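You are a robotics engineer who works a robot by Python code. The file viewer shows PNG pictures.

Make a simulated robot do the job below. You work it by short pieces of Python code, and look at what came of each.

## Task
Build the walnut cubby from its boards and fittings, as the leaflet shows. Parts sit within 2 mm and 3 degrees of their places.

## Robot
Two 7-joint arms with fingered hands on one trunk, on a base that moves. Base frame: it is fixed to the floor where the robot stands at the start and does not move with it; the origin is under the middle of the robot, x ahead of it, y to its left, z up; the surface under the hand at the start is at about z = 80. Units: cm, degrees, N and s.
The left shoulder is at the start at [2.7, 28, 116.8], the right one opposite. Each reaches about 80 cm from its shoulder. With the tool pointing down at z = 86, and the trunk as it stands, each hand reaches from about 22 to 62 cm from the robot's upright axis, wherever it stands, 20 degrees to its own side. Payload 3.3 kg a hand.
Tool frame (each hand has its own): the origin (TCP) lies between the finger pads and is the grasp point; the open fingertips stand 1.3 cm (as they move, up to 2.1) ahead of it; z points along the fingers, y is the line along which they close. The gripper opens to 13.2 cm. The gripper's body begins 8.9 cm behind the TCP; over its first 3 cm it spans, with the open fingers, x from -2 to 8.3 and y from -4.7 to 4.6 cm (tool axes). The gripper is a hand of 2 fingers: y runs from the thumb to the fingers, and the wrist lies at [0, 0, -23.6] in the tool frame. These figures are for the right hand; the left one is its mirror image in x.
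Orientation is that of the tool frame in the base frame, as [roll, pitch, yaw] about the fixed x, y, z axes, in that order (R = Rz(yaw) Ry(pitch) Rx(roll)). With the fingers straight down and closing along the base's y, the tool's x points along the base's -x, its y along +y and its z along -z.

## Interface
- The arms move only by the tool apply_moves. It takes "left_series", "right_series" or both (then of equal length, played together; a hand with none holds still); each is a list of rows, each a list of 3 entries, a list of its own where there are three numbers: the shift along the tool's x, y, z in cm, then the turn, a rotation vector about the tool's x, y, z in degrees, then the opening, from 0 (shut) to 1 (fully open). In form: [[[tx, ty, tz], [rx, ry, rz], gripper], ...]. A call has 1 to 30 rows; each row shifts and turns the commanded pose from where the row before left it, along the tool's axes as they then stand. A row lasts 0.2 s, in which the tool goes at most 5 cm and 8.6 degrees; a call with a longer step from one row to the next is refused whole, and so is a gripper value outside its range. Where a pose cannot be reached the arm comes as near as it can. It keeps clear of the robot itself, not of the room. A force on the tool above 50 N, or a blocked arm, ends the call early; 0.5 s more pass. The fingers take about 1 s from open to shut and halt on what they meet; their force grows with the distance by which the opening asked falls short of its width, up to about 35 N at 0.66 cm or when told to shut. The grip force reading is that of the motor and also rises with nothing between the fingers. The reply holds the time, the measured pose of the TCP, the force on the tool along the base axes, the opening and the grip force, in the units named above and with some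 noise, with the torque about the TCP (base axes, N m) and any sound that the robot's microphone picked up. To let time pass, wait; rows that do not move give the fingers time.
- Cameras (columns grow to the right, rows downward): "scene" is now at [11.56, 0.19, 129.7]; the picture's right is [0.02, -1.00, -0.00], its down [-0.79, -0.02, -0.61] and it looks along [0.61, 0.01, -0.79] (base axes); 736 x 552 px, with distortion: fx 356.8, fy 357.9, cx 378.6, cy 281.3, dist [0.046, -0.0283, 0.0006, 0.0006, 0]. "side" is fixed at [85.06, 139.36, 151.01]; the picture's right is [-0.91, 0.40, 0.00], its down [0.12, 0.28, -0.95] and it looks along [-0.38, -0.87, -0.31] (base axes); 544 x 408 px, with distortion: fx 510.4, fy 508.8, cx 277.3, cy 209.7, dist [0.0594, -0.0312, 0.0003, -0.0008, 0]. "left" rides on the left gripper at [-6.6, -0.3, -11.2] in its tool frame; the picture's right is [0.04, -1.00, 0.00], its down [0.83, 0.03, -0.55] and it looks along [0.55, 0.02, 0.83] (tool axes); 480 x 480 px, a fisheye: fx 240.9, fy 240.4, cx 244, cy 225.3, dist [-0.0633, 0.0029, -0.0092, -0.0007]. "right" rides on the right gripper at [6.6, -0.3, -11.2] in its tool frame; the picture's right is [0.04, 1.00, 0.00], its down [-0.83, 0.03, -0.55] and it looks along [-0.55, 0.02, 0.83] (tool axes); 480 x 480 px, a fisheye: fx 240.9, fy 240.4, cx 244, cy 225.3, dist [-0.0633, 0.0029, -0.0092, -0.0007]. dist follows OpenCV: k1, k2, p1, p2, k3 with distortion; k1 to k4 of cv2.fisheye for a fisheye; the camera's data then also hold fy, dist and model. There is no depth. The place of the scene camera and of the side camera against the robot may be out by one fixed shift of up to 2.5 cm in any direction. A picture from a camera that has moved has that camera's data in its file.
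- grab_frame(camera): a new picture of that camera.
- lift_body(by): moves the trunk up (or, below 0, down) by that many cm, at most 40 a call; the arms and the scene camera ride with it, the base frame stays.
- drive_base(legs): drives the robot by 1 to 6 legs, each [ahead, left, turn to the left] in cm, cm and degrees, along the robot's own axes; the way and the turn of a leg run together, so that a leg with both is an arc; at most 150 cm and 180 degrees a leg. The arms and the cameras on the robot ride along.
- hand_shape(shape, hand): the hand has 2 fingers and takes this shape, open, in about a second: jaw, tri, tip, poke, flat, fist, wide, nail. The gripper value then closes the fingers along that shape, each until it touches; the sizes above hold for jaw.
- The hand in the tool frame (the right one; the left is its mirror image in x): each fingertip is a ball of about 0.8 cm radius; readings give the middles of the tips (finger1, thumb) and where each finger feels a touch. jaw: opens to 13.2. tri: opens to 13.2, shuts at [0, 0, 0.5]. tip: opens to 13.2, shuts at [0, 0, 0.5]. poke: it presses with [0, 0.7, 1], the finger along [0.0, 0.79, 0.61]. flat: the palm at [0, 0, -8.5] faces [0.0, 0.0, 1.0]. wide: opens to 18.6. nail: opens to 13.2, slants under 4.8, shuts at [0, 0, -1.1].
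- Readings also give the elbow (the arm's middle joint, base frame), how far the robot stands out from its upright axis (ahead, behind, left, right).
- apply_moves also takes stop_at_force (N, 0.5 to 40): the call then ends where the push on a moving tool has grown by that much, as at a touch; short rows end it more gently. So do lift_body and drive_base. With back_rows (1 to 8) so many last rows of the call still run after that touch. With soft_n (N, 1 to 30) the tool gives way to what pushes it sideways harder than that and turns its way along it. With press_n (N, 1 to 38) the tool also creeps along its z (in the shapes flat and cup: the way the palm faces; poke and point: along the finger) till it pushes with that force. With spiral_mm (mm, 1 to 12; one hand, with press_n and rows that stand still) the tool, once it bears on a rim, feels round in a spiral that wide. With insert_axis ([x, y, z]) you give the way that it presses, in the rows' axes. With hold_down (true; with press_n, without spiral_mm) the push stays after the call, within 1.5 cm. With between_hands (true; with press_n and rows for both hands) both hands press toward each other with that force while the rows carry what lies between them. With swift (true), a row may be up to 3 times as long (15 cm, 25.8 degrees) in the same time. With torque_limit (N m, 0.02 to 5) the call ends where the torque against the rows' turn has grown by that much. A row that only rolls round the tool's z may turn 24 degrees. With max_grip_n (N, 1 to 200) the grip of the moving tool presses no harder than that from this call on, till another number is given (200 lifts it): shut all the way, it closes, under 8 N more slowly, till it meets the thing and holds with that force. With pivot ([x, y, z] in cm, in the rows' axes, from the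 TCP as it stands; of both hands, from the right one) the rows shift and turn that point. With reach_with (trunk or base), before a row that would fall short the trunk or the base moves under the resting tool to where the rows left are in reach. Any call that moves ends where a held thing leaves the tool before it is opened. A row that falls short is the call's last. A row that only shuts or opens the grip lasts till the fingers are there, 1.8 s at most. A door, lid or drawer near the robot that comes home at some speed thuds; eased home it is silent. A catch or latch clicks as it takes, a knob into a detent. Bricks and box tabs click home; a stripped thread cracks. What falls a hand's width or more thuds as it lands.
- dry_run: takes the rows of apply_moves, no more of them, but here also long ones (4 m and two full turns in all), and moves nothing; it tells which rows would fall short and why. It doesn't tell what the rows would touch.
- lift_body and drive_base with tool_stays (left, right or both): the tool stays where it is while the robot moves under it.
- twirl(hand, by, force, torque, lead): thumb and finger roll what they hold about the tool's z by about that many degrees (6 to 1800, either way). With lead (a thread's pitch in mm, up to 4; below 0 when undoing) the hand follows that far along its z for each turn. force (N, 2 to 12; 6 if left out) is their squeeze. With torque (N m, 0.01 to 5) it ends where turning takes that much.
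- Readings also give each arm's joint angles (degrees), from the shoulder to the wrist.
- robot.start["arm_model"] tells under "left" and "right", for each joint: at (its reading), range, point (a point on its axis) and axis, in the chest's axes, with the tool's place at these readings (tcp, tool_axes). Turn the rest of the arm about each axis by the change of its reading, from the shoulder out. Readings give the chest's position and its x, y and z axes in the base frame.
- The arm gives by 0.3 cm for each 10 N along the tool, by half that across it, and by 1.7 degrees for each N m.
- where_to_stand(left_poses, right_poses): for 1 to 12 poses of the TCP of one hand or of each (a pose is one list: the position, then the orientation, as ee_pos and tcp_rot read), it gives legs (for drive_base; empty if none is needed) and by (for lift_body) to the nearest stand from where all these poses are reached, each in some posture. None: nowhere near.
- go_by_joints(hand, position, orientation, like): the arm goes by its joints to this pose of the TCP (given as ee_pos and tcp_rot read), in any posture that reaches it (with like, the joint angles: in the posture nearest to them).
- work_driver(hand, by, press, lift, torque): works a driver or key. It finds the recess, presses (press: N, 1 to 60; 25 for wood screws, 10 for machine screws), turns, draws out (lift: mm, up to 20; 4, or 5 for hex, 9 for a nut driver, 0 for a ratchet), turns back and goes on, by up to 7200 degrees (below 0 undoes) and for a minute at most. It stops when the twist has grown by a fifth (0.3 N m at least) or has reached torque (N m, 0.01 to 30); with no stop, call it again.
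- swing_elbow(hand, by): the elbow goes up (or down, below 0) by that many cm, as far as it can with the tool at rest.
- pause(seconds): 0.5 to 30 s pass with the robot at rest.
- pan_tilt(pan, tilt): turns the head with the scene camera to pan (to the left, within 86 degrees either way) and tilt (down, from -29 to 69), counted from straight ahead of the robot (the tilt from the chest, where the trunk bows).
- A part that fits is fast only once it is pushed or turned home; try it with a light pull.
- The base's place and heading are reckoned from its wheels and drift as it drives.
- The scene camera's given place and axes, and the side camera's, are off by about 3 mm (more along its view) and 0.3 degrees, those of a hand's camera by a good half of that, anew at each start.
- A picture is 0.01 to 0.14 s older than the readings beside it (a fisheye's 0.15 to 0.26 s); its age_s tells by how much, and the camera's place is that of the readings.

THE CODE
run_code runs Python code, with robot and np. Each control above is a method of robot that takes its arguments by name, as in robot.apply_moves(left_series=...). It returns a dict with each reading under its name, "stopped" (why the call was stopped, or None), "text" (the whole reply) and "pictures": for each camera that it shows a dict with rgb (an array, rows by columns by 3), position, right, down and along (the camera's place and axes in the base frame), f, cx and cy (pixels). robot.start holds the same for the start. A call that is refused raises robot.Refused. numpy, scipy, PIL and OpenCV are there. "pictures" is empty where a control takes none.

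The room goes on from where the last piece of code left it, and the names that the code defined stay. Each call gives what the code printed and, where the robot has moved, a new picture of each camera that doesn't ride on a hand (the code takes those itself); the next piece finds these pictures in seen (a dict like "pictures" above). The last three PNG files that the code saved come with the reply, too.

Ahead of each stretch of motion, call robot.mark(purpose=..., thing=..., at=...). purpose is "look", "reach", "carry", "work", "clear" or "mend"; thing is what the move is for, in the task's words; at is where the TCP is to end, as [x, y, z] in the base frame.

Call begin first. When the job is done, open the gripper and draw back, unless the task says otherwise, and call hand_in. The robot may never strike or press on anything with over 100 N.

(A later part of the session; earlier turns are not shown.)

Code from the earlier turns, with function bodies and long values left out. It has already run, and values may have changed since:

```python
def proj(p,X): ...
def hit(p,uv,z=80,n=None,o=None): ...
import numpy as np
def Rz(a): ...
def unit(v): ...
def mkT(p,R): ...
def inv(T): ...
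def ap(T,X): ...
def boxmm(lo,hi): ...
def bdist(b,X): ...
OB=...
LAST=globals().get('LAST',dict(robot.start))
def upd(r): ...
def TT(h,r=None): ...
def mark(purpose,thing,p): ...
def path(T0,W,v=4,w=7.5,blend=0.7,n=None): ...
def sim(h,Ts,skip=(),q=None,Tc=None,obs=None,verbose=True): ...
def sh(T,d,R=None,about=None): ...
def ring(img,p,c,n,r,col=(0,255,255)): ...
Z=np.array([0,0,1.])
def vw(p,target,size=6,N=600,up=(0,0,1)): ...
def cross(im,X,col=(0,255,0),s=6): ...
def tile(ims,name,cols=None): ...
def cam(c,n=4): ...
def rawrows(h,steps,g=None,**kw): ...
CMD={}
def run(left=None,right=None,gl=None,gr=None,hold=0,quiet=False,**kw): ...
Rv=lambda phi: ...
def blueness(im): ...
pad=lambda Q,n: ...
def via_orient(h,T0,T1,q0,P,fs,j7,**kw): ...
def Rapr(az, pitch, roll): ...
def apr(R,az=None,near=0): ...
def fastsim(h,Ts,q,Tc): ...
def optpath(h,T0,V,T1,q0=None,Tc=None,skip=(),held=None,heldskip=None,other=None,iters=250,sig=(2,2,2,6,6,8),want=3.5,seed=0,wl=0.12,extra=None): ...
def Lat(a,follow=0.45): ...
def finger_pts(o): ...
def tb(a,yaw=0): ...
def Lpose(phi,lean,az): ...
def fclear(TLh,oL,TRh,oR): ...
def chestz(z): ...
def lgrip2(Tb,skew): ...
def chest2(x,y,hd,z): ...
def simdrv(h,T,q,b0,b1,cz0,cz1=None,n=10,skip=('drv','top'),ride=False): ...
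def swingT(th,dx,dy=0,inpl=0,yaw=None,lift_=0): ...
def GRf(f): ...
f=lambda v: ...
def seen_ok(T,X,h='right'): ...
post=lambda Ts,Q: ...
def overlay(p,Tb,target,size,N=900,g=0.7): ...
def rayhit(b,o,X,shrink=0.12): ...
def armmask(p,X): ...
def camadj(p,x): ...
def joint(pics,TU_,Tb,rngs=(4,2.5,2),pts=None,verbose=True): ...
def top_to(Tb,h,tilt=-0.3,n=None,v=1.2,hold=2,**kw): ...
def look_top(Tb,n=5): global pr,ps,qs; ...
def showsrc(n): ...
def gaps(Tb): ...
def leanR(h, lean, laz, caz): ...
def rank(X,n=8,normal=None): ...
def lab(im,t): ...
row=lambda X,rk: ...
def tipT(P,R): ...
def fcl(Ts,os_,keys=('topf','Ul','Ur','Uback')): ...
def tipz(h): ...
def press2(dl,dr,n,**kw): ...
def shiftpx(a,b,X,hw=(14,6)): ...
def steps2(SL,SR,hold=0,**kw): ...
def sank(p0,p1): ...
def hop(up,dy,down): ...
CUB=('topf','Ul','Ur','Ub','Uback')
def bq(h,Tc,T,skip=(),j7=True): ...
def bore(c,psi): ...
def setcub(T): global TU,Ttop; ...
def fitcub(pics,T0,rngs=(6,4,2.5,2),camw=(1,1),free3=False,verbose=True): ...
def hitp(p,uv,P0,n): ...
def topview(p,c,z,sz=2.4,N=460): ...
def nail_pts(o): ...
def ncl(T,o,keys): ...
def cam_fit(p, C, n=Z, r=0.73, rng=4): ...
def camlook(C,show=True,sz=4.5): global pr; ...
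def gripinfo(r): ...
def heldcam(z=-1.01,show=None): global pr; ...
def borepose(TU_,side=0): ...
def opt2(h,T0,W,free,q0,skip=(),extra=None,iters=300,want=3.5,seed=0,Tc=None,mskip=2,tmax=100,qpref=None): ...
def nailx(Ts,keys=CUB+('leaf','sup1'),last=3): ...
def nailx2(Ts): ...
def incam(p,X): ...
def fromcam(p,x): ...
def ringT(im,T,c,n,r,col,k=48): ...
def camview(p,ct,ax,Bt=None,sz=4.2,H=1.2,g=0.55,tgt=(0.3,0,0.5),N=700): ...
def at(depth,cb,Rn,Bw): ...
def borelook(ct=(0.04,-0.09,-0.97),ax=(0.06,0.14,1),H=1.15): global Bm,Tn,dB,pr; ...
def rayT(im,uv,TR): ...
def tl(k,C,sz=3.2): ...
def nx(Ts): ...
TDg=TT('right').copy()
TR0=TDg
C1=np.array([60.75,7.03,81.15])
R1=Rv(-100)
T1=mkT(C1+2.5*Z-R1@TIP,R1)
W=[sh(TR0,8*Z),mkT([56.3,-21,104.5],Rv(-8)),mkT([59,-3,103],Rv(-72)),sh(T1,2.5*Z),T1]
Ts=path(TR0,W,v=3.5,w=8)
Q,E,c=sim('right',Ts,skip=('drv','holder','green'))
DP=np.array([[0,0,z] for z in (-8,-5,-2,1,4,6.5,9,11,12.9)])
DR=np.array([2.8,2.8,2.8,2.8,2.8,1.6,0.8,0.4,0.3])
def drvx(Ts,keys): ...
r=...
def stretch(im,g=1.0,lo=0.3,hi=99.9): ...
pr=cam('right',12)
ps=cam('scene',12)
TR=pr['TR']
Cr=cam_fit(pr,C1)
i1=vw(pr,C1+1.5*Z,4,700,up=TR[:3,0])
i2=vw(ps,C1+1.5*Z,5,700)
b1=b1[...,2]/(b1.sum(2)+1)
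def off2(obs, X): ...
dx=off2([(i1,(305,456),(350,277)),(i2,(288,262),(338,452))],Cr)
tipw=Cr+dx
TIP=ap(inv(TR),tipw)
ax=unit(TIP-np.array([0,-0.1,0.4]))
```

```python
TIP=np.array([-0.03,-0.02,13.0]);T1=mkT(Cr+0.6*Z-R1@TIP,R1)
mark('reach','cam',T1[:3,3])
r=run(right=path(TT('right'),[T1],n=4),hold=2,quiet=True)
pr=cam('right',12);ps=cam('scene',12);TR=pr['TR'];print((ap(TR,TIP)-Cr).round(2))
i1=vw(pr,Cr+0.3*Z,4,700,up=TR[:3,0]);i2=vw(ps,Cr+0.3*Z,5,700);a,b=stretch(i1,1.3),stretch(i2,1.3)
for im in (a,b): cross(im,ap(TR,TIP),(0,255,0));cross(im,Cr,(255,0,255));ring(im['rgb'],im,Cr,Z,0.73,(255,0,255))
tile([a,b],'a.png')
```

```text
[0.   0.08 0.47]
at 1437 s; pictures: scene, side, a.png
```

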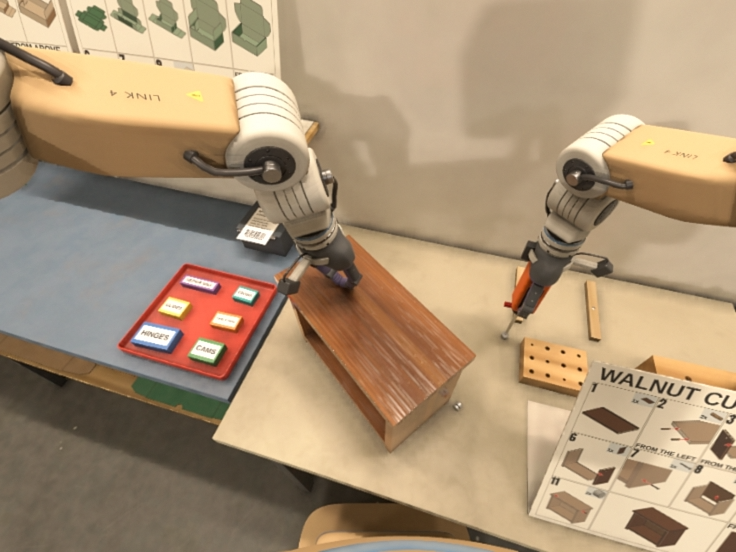

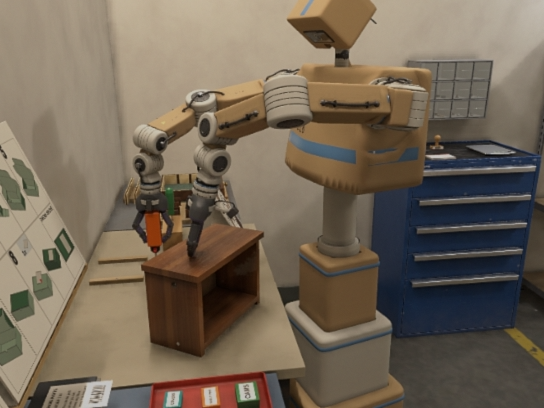

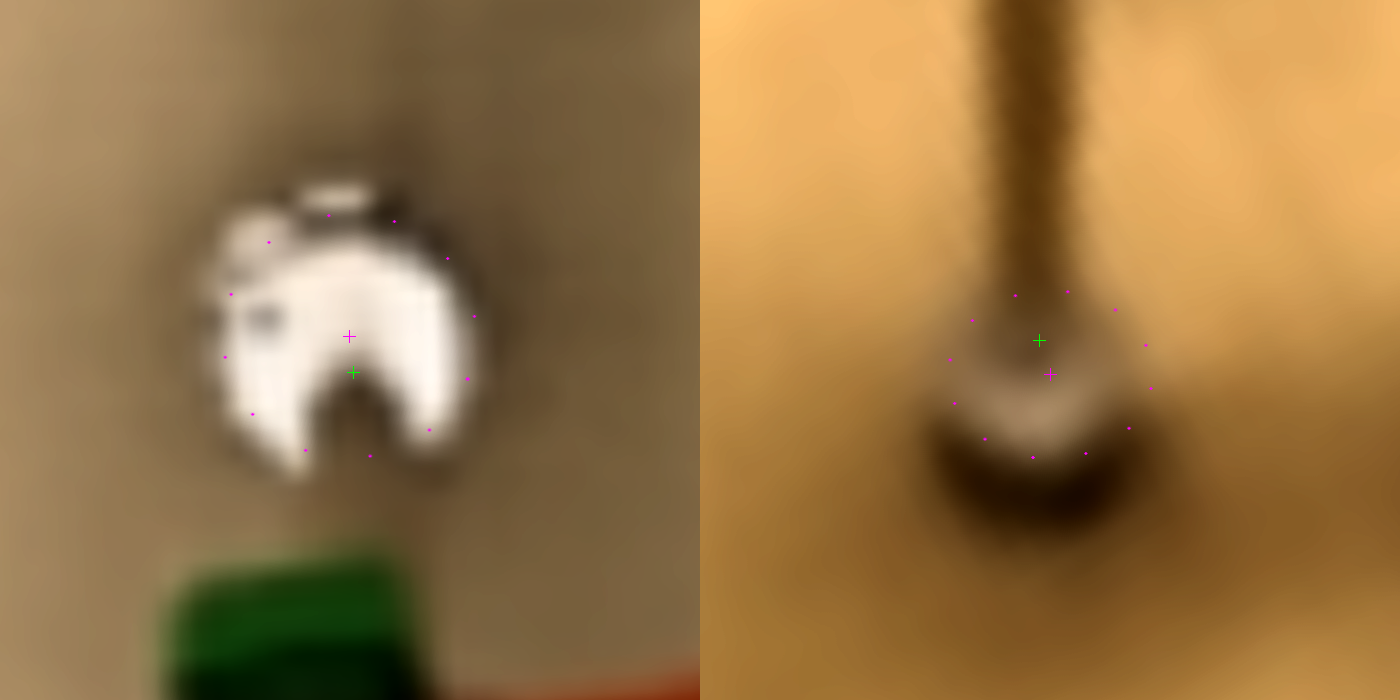

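```python
mark('work','cam',TT('right')[:3,3]+1.5*Z)
r=upd(robot.work_driver(hand='right',by=360,press=5,lift=20));CMD.clear()
print({k:v for k,v in r.items() if k not in ('pictures','text') and not k.startswith('left')})
pr=cam('right',12);ps=cam('scene',12);TR=pr['TR'];print((ap(TR,TIP)-Cr).round(2))
i1=vw(pr,Cr+1.0*Z,5,700,up=TR[:3,0]);i2=vw(ps,Cr+1.0*Z,7,700);a,b=stretch(i1,1.2),stretch(i2,1.2)
for im in (a,b): cross(im,ap(TR,TIP),(0,255,0));cross(im,Cr,(255,0,255))
tile([a,b],'a.png')
```

```text
{'stopped': 'the bit has found no recess', 'clock': 1526.7, 'right_ee_pos': [60.73, -5.87, 94.18], 'right_tcp_rot': [-179.1, -0.8, -125.7], 'right_wrist_force': [0.2, 0.4, -3.7], 'right_ft_torque': [0.03, -0.01, -0.03], 'right_opening': 3.87, 'right_grip_force': 35.3, 'right_shape': 'jaw', 'right_fingertips': [[-0.02, 2.51, 0.4], [0.03, -2.72, 0.38]], 'right_touch': [[0.0, 2.17, 0.41], [0.12, -2.24, 0.41]], 'right_joint angles': [80.4, 11.3, -108.0, 41.6, -69.8, 6.8, -19.2], 'right_elbow': [42.45, -12.1, 131.66], 'trunk travel left (down, up)': [-65.5, 10.6], 'robot x, y, heading': [10.65, 18.16, 1.9], 'stands out': [55.2, 30.4, 35.2, 38.4], 'chest position': [11.33, 17.9, 137.26], 'chest axes': [[0.9994, 0.0342, -0.0064], [-0.0342, 0.9994, 0.0007], [0.0064, -0.0005, 1.0]], 'head pan, tilt': [0.1, 51.9], 'turned': 0.0}
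[-0.4  -0.25  0.03]
at 1527 s; pictures: scene, side, a.png
```

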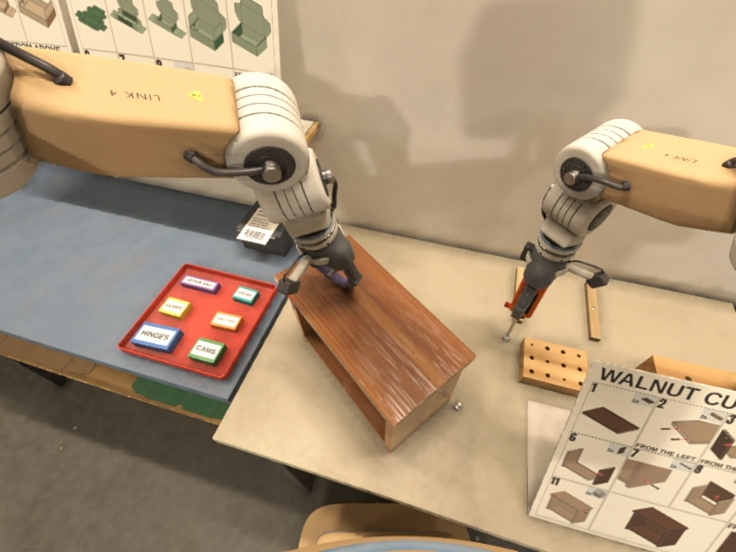

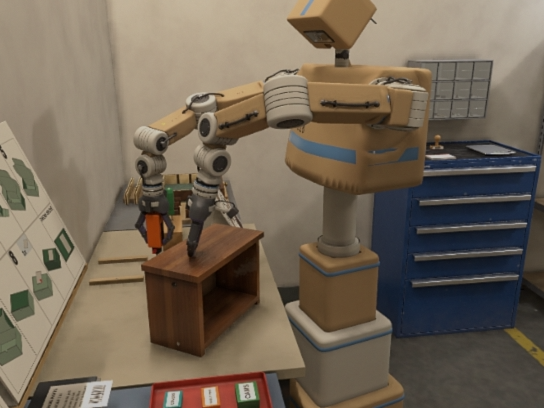

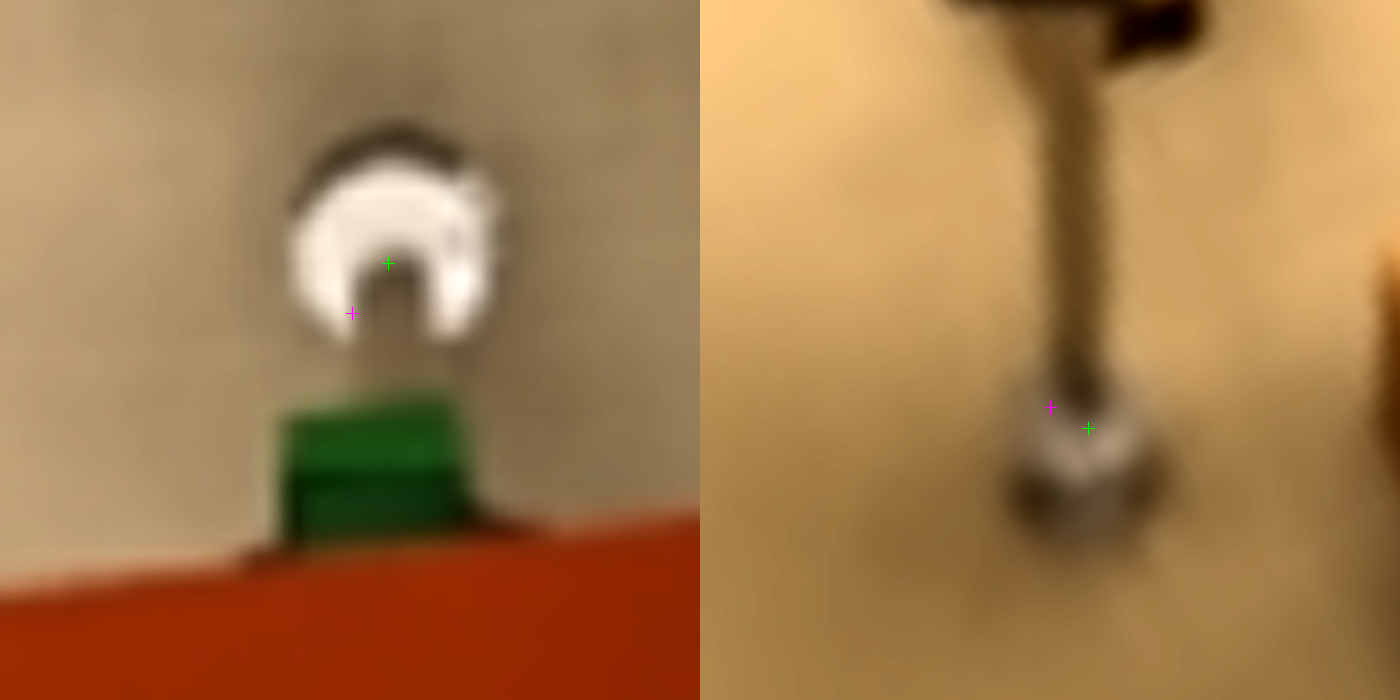

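```python
mark('carry','cam',TT('right')[:3,3]+1.2*Z)
r=rawrows('right',[[0,0,-0.3]]*4+[[0,0,0]]);gripinfo(r)
pr=cam('right',12);ps=cam('scene',12);TR=pr['TR'];print((ap(TR,TIP)-Cr).round(2))
i1=vw(pr,Cr+1.0*Z,5,700,up=TR[:3,0]);i2=vw(ps,Cr+1.0*Z,7,700);a,b=stretch(i1,1.2),stretch(i2,1.2)
for im in (a,b): cross(im,ap(TR,TIP),(0,255,0));cross(im,Cr,(255,0,255))
tile([a,b],'a.png')
```

```text
p [60.26  7.   95.34] F [-0.5  0.4 -4. ] None touch [[-0.03, 2.09, 0.42], [0.16, -2.27, 0.38]] tips [[-0.02, 2.51, 0.4], [0.03, -2.72, 0.38]] open 3.87 gf 35.0
[-0.32 -0.2   1.19]
at 1528 s; pictures: scene, side, a.png
```

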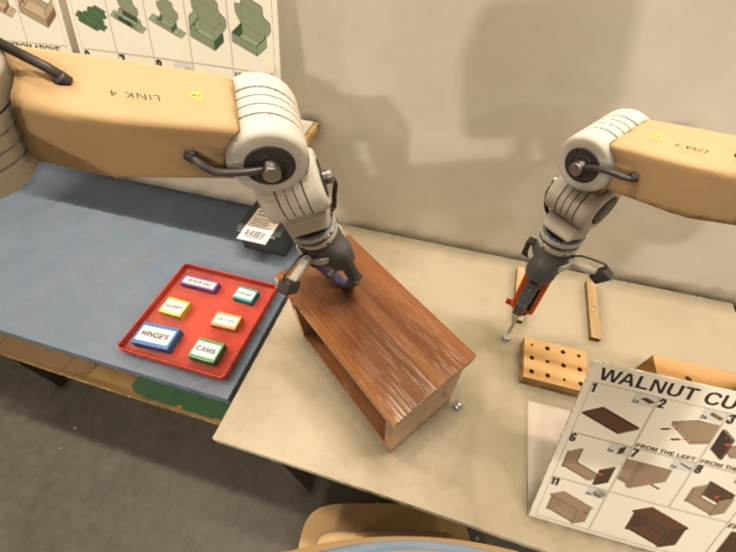

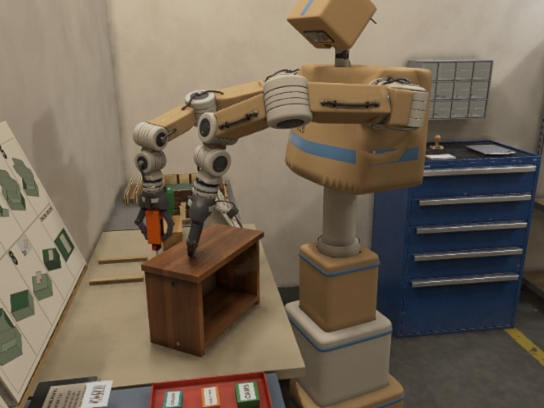

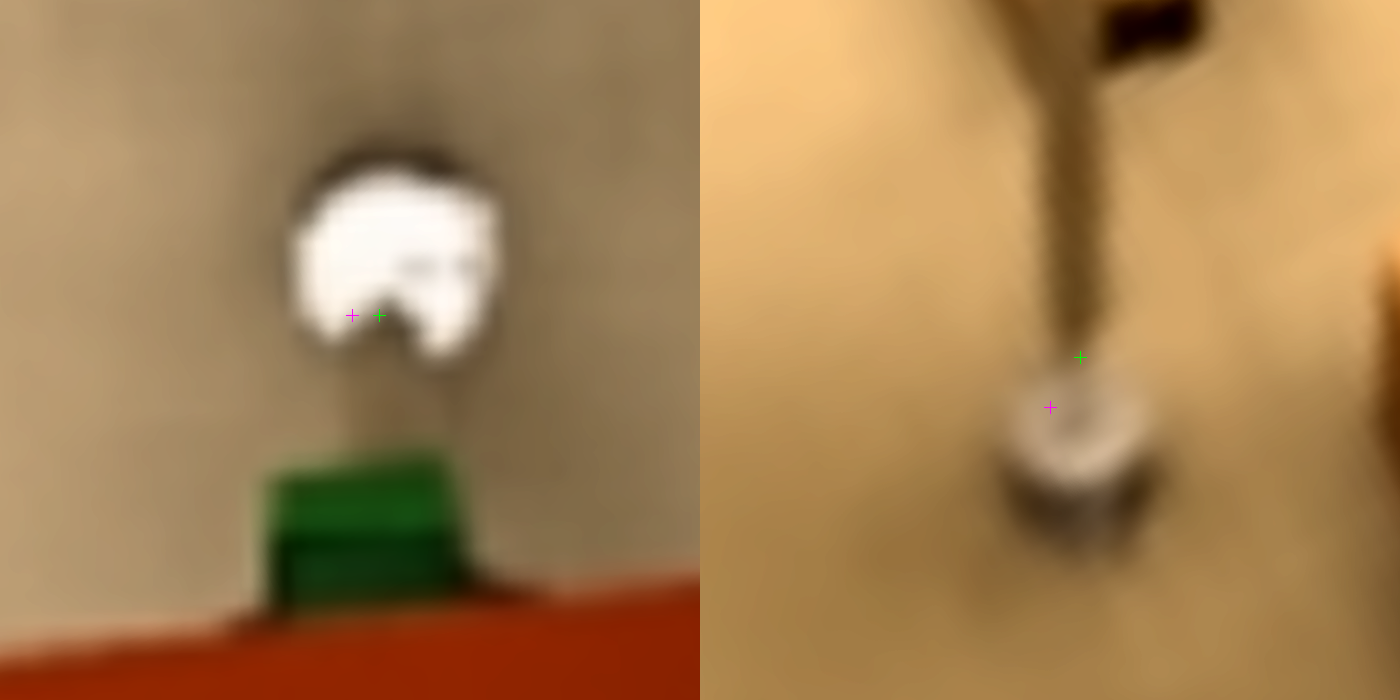

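```python
Cr=hit(i1,np.array([395,262.]),81.15);Ca_=hit(i1,np.array([465,264.]),81.15);print(Cr.round(2),'arrow az',np.degrees(np.arctan2(*(Ca_-Cr)[[1,0]])).round())
TR0=TT('right');tip=ap(TR0,[0.0,0.02,13.0]);d=Cr+0.35*Z-tip;print(d.round(2))
mark('work','cam',TR0[:3,3]+d)
s=TR0[:3,:3].T@d
r=rawrows('right',[s*0.5,s*0.5]+[[0,0,0.1]]*11,stop_at_force=2.5);gripinfo(r)
pr=cam('right',12);ps=cam('scene',12);TR=pr['TR'];print('tip-cam',(ap(TR,TIP)-Cr).round(2))
i1=vw(pr,Cr+0.3*Z,4,700,up=TR[:3,0]);i2=vw(ps,Cr+0.3*Z,5,700);a,b=stretch(i1,1.2),stretch(i2,1.2)
for im in (a,b): cross(im,ap(TR,TIP),(0,255,0));cross(im,Cr,(255,0,255))
tile([a,b],'a.png')
```

```text
[60.28  6.7  81.15] arrow az 155.0
[-0.09 -0.03 -0.84]
p [60.1   6.9  94.02] F [ 0.1  0.4 -3.1] stopped in row 10 (right hand): the force on the tool changed by as much as was asked; the commanded pose now lies on the row's line, as far along as the tool got touch [[0.0, 2.13, 0.4], [0.16, -2.15, 0.45]] tips [[-0.02, 2.51, 0.4], [0.03, -2.72, 0.38]] open 3.87 gf 34.8
tip-cam [-0.04 -0.05 -0.13]
at 1530 s; pictures: scene, side, a.png
```

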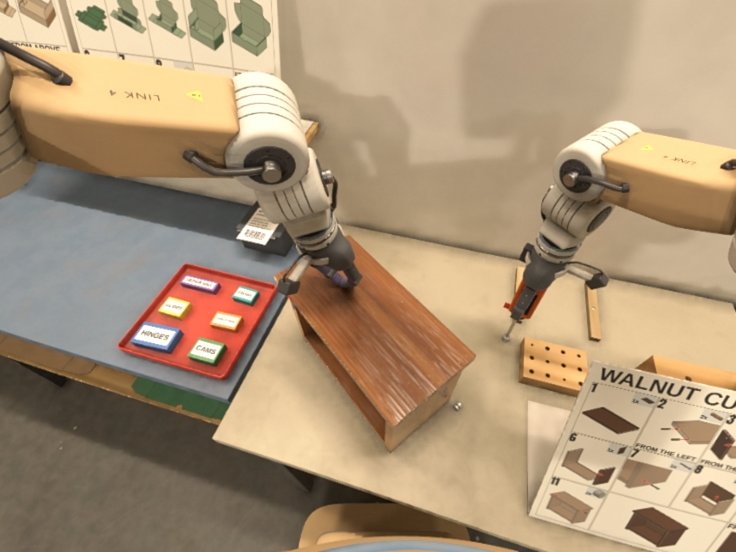

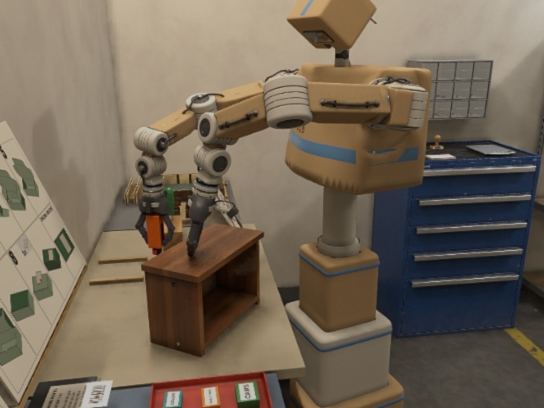

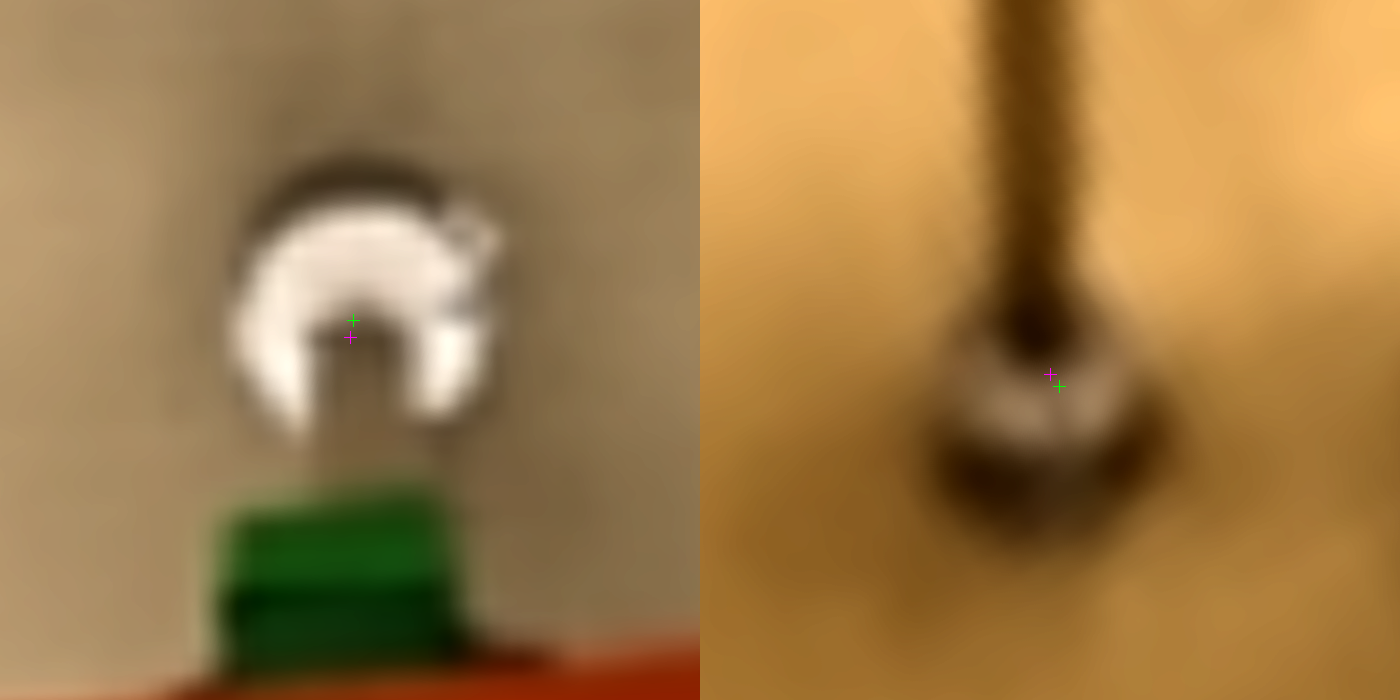

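```python
TR0=TT('right');tip=ap(TR0,TIP);P3=np.array([54.5,11.5,tip[2]])
W=[sh(TR0,(P3-tip)*f,Rz(110*f),tip) for f in np.linspace(0,1,7)[1:]]
Ts=path(TR0,W,v=1.0,w=6.5);Q,E,c=sim('right',Ts)
r=run(right=[TR0]*2+Ts,press_n=3,quiet=True);CMD.clear();gripinfo(r);print(r.get('heard'))
pr=cam('right',12);ps=cam('scene',12);TR=pr['TR'];tip=ap(TR,TIP);print('tip',tip.round(2))
i1=vw(pr,tip+0.3*Z,5,700,up=TR[:3,0]);i2=vw(ps,tip+0.3*Z,8,700);a,b=stretch(i1,1.2),stretch(i2,1.2)
for im in (a,b): cross(im,ap(TR,TIP),(0,255,0))
tile([a,b],'a.png')
```

```text
sim right n 19 err 0.0@0 clear 7.9 topf@18 margin 15 j5@0 qend [  90.   11. -128.   72.  -52.   11.  -98.]
p [54.27 11.38 94.06] F [ 1.  -1.2 -1.5] None touch [[0.01, 2.06, 0.4], [-0.03, -2.24, 0.39]] tips [[-0.02, 2.51, 0.4], [0.0, -2.63, 0.38]] open 3.85 gf 34.7
None
tip [54.52 11.55 81.06]
at 1535 s; pictures: scene, side, a.png
```

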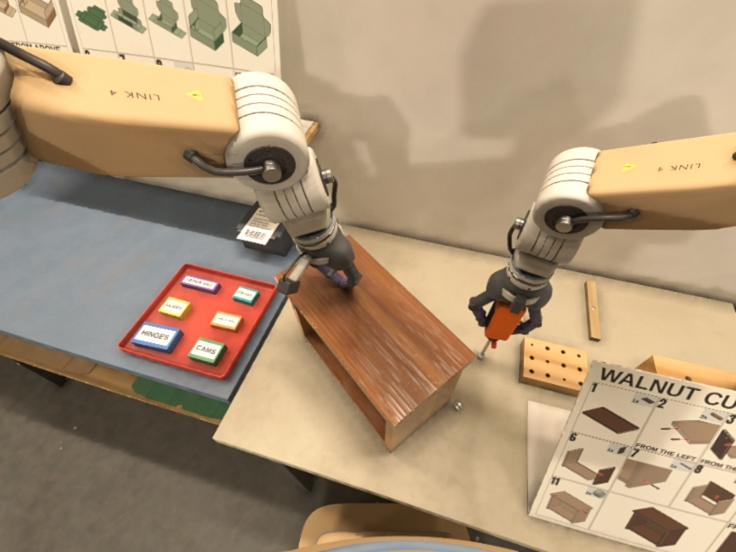

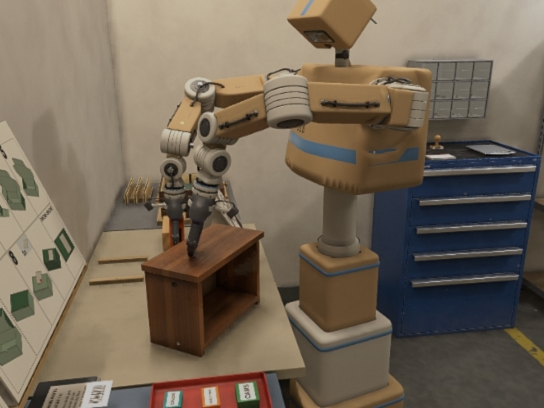

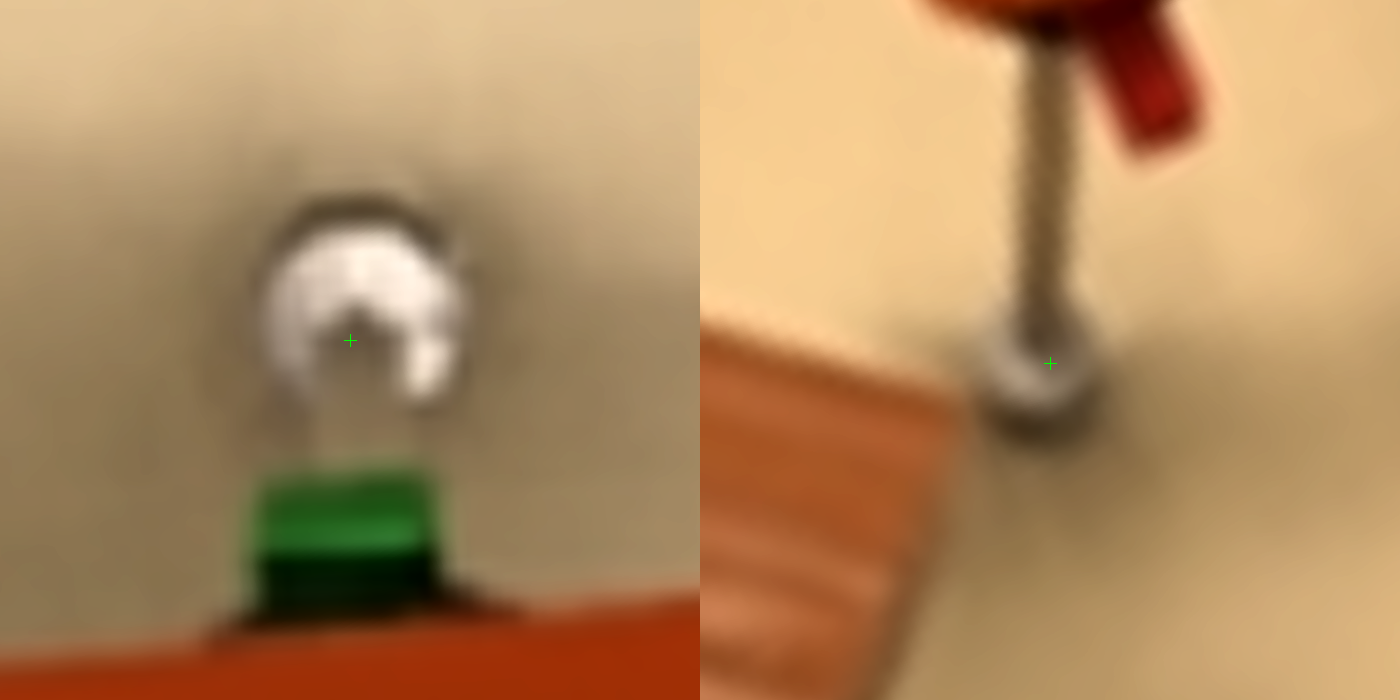

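```python
TR0=TT('right');tip0=ap(TR0,TIP)
W=[sh(TR0,[0,0,0],Rz(-72*f),tip0) for f in np.linspace(0,1,5)[1:]]
Ts=path(TR0,W,v=1.0,w=6.5)
r=run(right=Ts,press_n=4,quiet=True,hold=1);CMD.clear();gripinfo(r);print(r.get('heard'))
pr=cam('right',12);ps=cam('scene',12);TR=pr['TR'];tip=ap(TR,TIP);print('tip',tip.round(2),(tip-tip0).round(2))
i1=vw(pr,tip+0.3*Z,5,700,up=TR[:3,0]);i2=vw(ps,tip+0.3*Z,8,700);a,b=stretch(i1,1.2),stretch(i2,1.2)
for im in (a,b): cross(im,ap(TR,TIP),(0,255,0))
tile([a,b],'a.png')
```

```text
p [54.19 11.84 93.85] F [-0.3 -0.2  1.6] None touch [[-0.03, 2.06, 0.41], [-0.08, -2.22, 0.38]] tips [[-0.02, 2.51, 0.4], [0.0, -2.63, 0.38]] open 3.86 gf 35.0
None
tip [54.45 11.72 80.85] [-0.08  0.18 -0.21]
at 1538 s; pictures: scene, side, a.png
```

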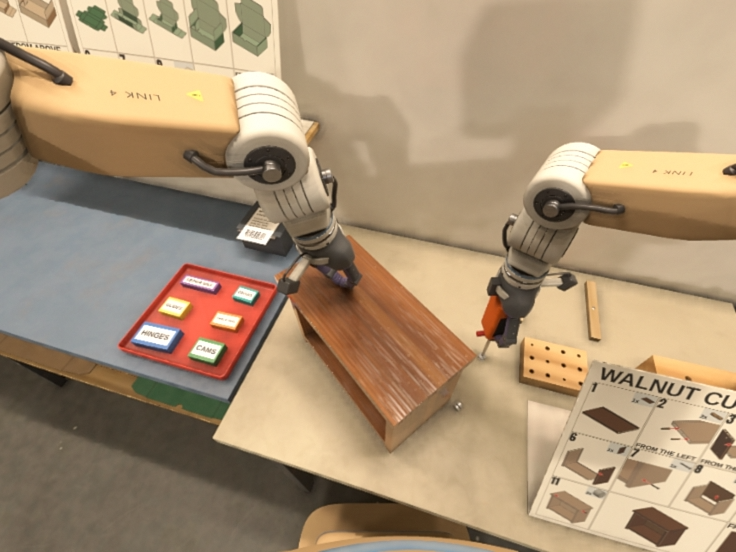

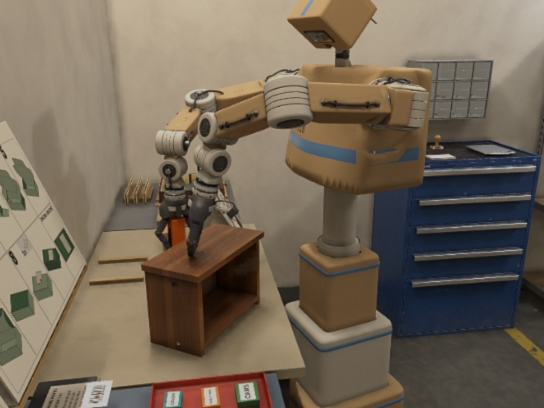

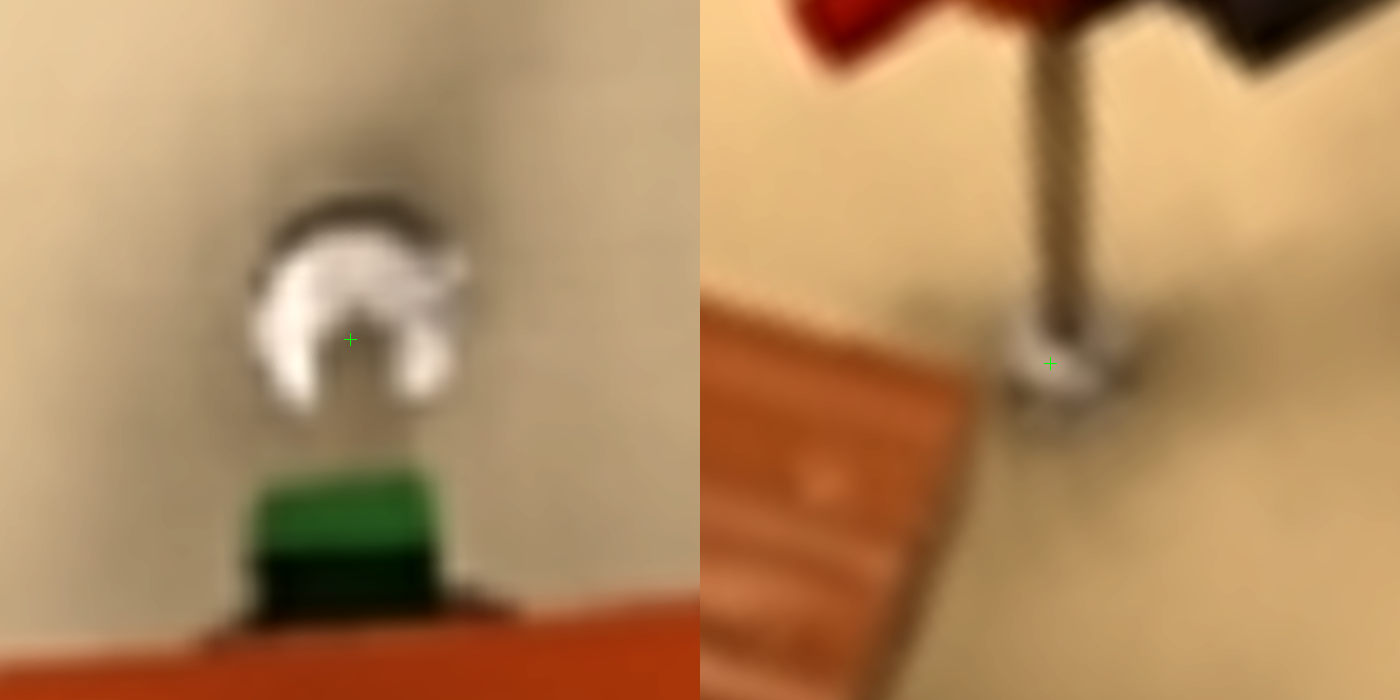

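```python
r=rawrows('right',[[0,0,-0.15]]*3+[[0,0,-0.3]]*4+[[0,0,0]]);gripinfo(r)
pr=cam('right',12);ps=cam('scene',12);TR=pr['TR'];print('tip',ap(TR,TIP).round(2))
i1=vw(pr,tip+1.0*Z,5,700,up=TR[:3,0]);i2=vw(ps,tip+1.0*Z,8,700);a,b=stretch(i1,1.2),stretch(i2,1.2)
for im in (a,b): cross(im,ap(TR,TIP),(0,255,0));cross(im,tip+0.3*Z,(255,0,255))
tile([a,b],'a.png')
```

```text
p [54.19 11.86 95.47] F [ 0.3 -0.  -3.6] None touch [[0.05, 2.1, 0.36], [-0.05, -2.17, 0.37]] tips [[-0.02, 2.51, 0.4], [0.0, -2.63, 0.38]] open 3.85 gf 35.2
tip [54.43 11.74 82.47]
at 1540 s; pictures: scene, side, a.png
```

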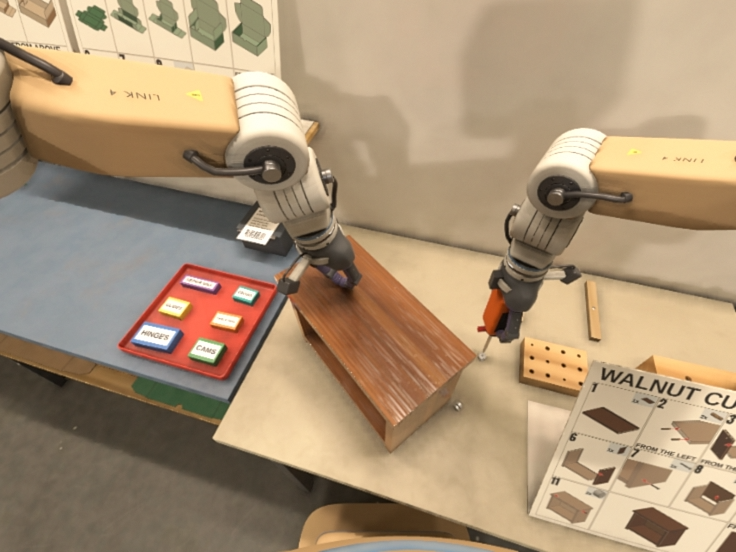

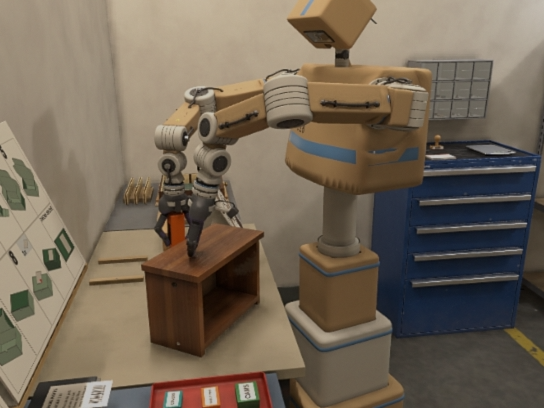

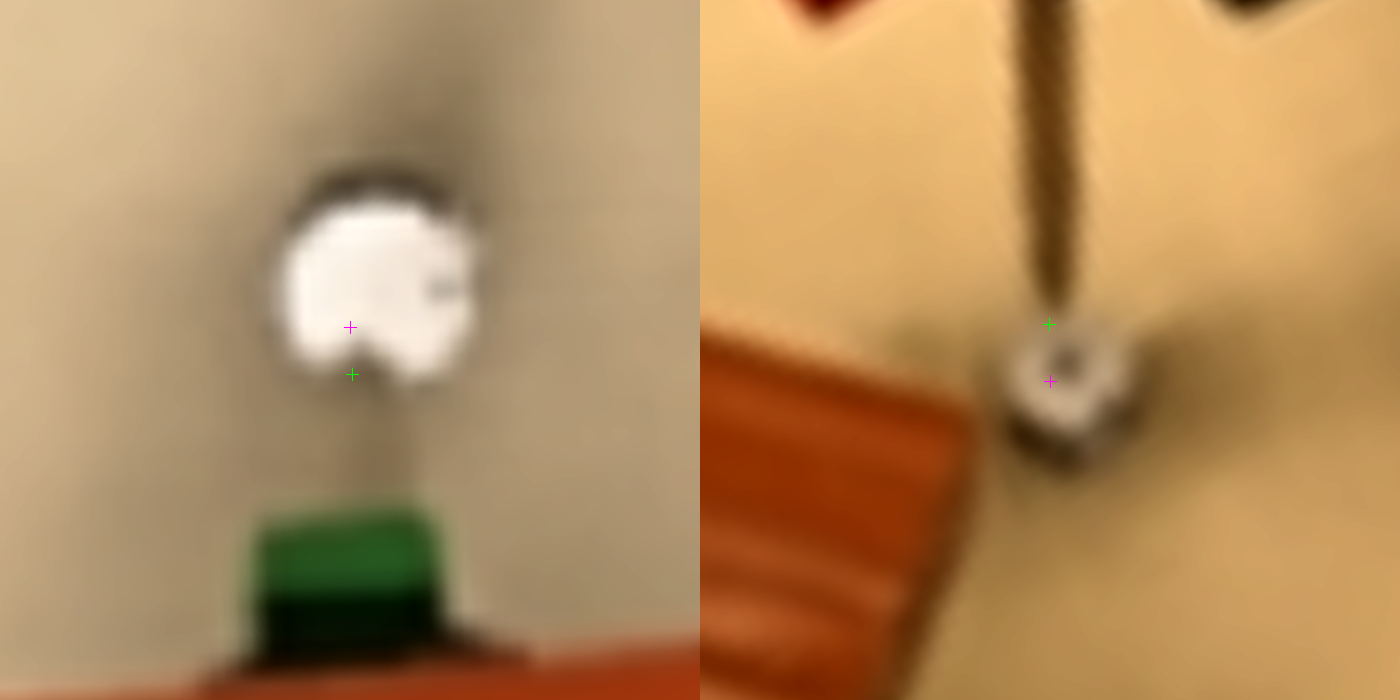

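```python
C1=hit(i1,np.array([378,290.]),81.15);Ca_=hit(i1,np.array([443,288.]),81.15);AZ1=np.degrees(np.arctan2(*(Ca_-C1)[[1,0]]));print(C1.round(2),AZ1.round())
OB['cam1']=boxmm(C1-[.75,.75,1.1],C1+[.75,.75,0])
TIP=np.array([-0.0,0.04,13.0]);HD=np.array([55.75,-23.9,86.3]);RD=Rv(-9)
TR0=TT('right');T1=mkT(HD+1.5*Z-RD@TIP,RD)
W=[sh(TR0,5*Z+[0.5,-1,0]),mkT([57.5,-2,103.5],Rv(-50)),mkT([56.5,-17,103.5],Rv(-15)),T1]
Ts=path(TR0,W,v=3.5,w=8);Q,E,c=sim('right',Ts,skip=('drv','holder','green','cam1'));print(drvx(Ts,('holder','block','leaf','green','sup1')+CUB).round(1))
mark('carry','electric driver',TDg[:3,3])
r=run(right=Ts,hold=1)
pr=cam('right',10);ps=cam('scene',8);TR=pr['TR']
i1=vw(pr,HD+0.7*Z,6,700,up=TR[:3,0]);i2=vw(ps,HD+0.7*Z,10,700);a,b=stretch(i1,1.0),stretch(i2,1.0)
for im in (a,b): cross(im,ap(TR,TIP),(0,255,0));cross(im,HD,(255,0,255))
tile([a,b],'a.png')
```

```text
[54.32 11.4  81.15] -164.0
sim right n 14 err 0.0@4 clear 6.0 leaf@3 margin 10 j5@2 qend [ 103.   60. -130.   73.  -64.   14. -143.]
[7.3 7.  6.2 5.6 6.1 6.8 7.1 7.1 7.5 6.  3.9 2.7 1.7 1.2]
t 1544.4 stopped: None chest z 137.59 {'right_touch': [[-0.02, 2.12, 0.39], [-0.13, -2.06, 0.39]]}
  right p [ 55.97 -23.85 100.87] z [-0.007, -0.002, -1.0] y [-0.156, -0.988, 0.003] F [ 0.7 -0.8 -2.5] M [0.02 0.01 0.02] open 3.83 gf 35.1 tips [[-0.02, 2.51, 0.4], [0.0, -2.63, 0.38]] q [101, 61, -126, 73, -66, 13, -144]
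at 1544 s; pictures: scene, side, a.png
```

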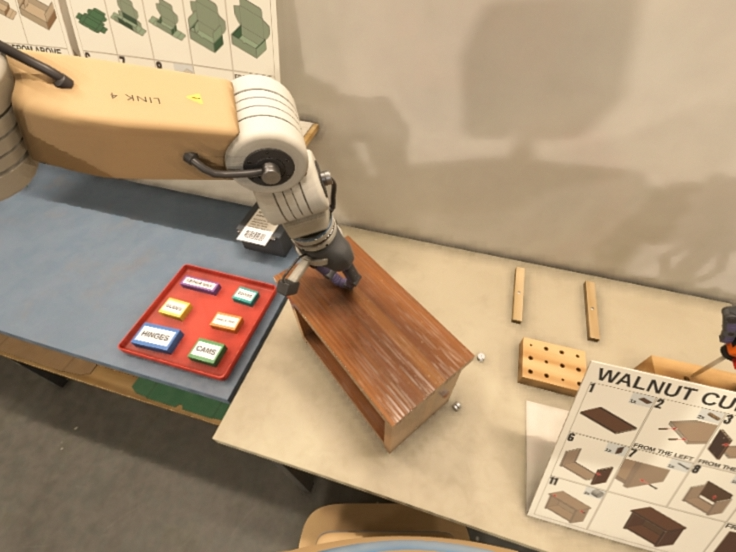

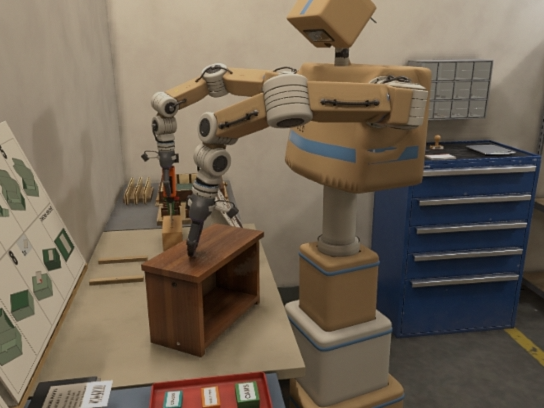

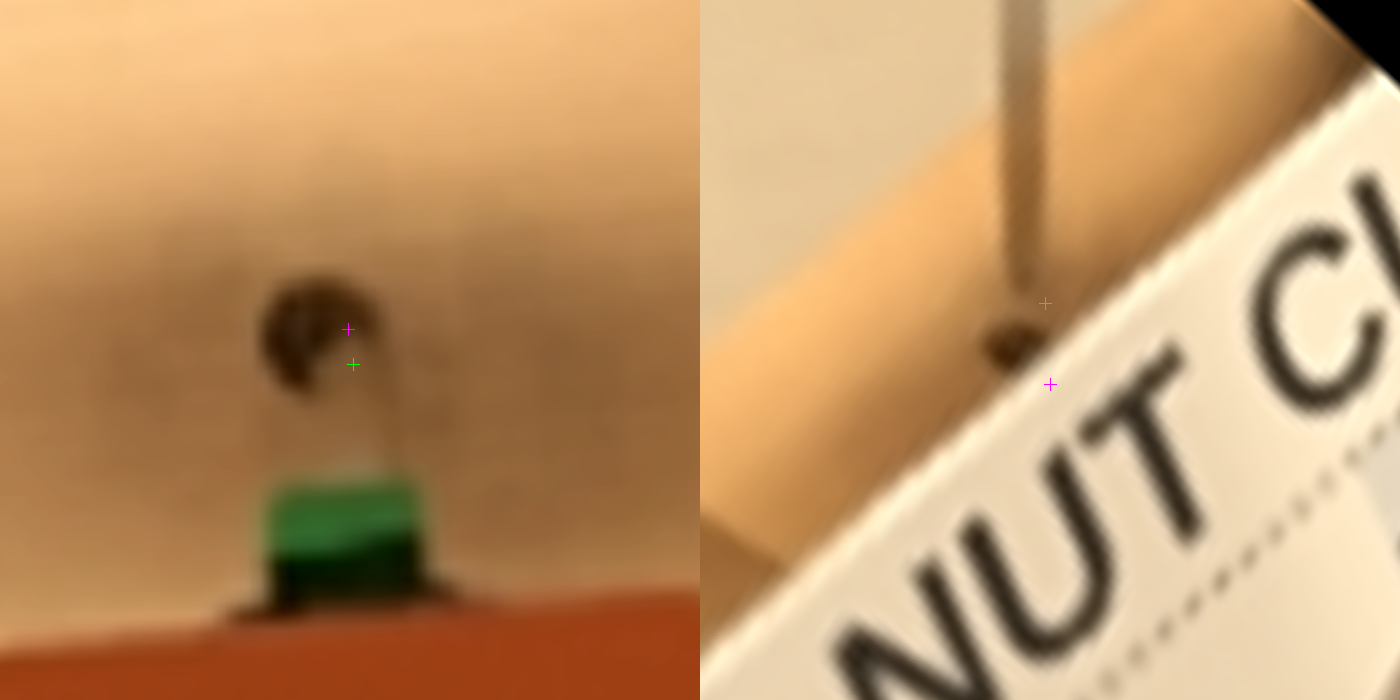

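```python
HD=hit(i1,np.array([322,334.]),86.5);dx=off2([(i1,(352,356),(322,334)),(i2,(322,293),(315,350))],HD);print(HD.round(2),dx.round(2),(ap(TR,TIP)-HD).round(2))
def put_driver(dxy):
    TR0=TT('right');d=np.array([-dxy[0],-dxy[1],0])
    Tg=sh(TR0,d+(94.4-TR0[2,3])*Z)
    r=run(right=path(TR0,[sh(TR0,d-0.5*Z),Tg],v=1.3,blend=0.3),stop_at_force=6,quiet=True);gripinfo(r)
    if r['stopped']: return False
    r=rawrows('right',[[0,0,0.15]]*8,stop_at_force=3);gripinfo(r)
    return TT('right')[2,3]<93.9
ok=put_driver((dx[:2]+(ap(TR,TIP)-HD)[:2])/2)
if ok:
    mark('clear','electric driver',TT('right')[:3,3]+12.5*Z)
    r=rawrows('right',[[0,0,0]],g=0.43);gripinfo(r);TDg=TT('right').copy()
    r=run(right=path(TT('right'),[sh(TT('right'),13*Z)],v=3.5),quiet=True)
    pr=cam('right',4);tile([vw(pr,np.array([55.7,-23.65,100]),16,700,up=pr['TR'][:3,0])],'a.png')
```

```text
res [ 0.01  0.01 -0.   -0.01 -0.01  0.  ]
[ 55.79 -23.67  86.5 ] [ 0.04 -0.24  0.96] [ 0.07 -0.26  1.37]
p [ 55.74 -23.74  94.41] F [ 0.4 -1.1 -3.4] None touch [[-0.08, 2.13, 0.42], [-0.08, -2.09, 0.38]] tips [[-0.02, 2.51, 0.4], [0.0, -2.63, 0.38]] open 3.82 gf 35.1
p [ 55.79 -23.7   93.56] F [ 0.6 -0.3 -1.9] stopped in row 7 (right hand): the force on the tool changed by as much as was asked; the commanded pose now lies on the row's line, as far along as the tool got touch [[-0.06, 2.15, 0.39], [0.04, -2.05, 0.35]] tips [[-0.02, 2.51, 0.4], [0.0, -2.63, 0.38]] open 3.82 gf 34.8
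p [ 55.87 -23.7   93.55] F [0.7 0.2 1.3] None touch None tips [[-0.04, 3.52, 0.56], [-0.02, -3.68, 0.49]] open 5.76 gf 0.0
at 1552 s; pictures: scene, side, a.png
```

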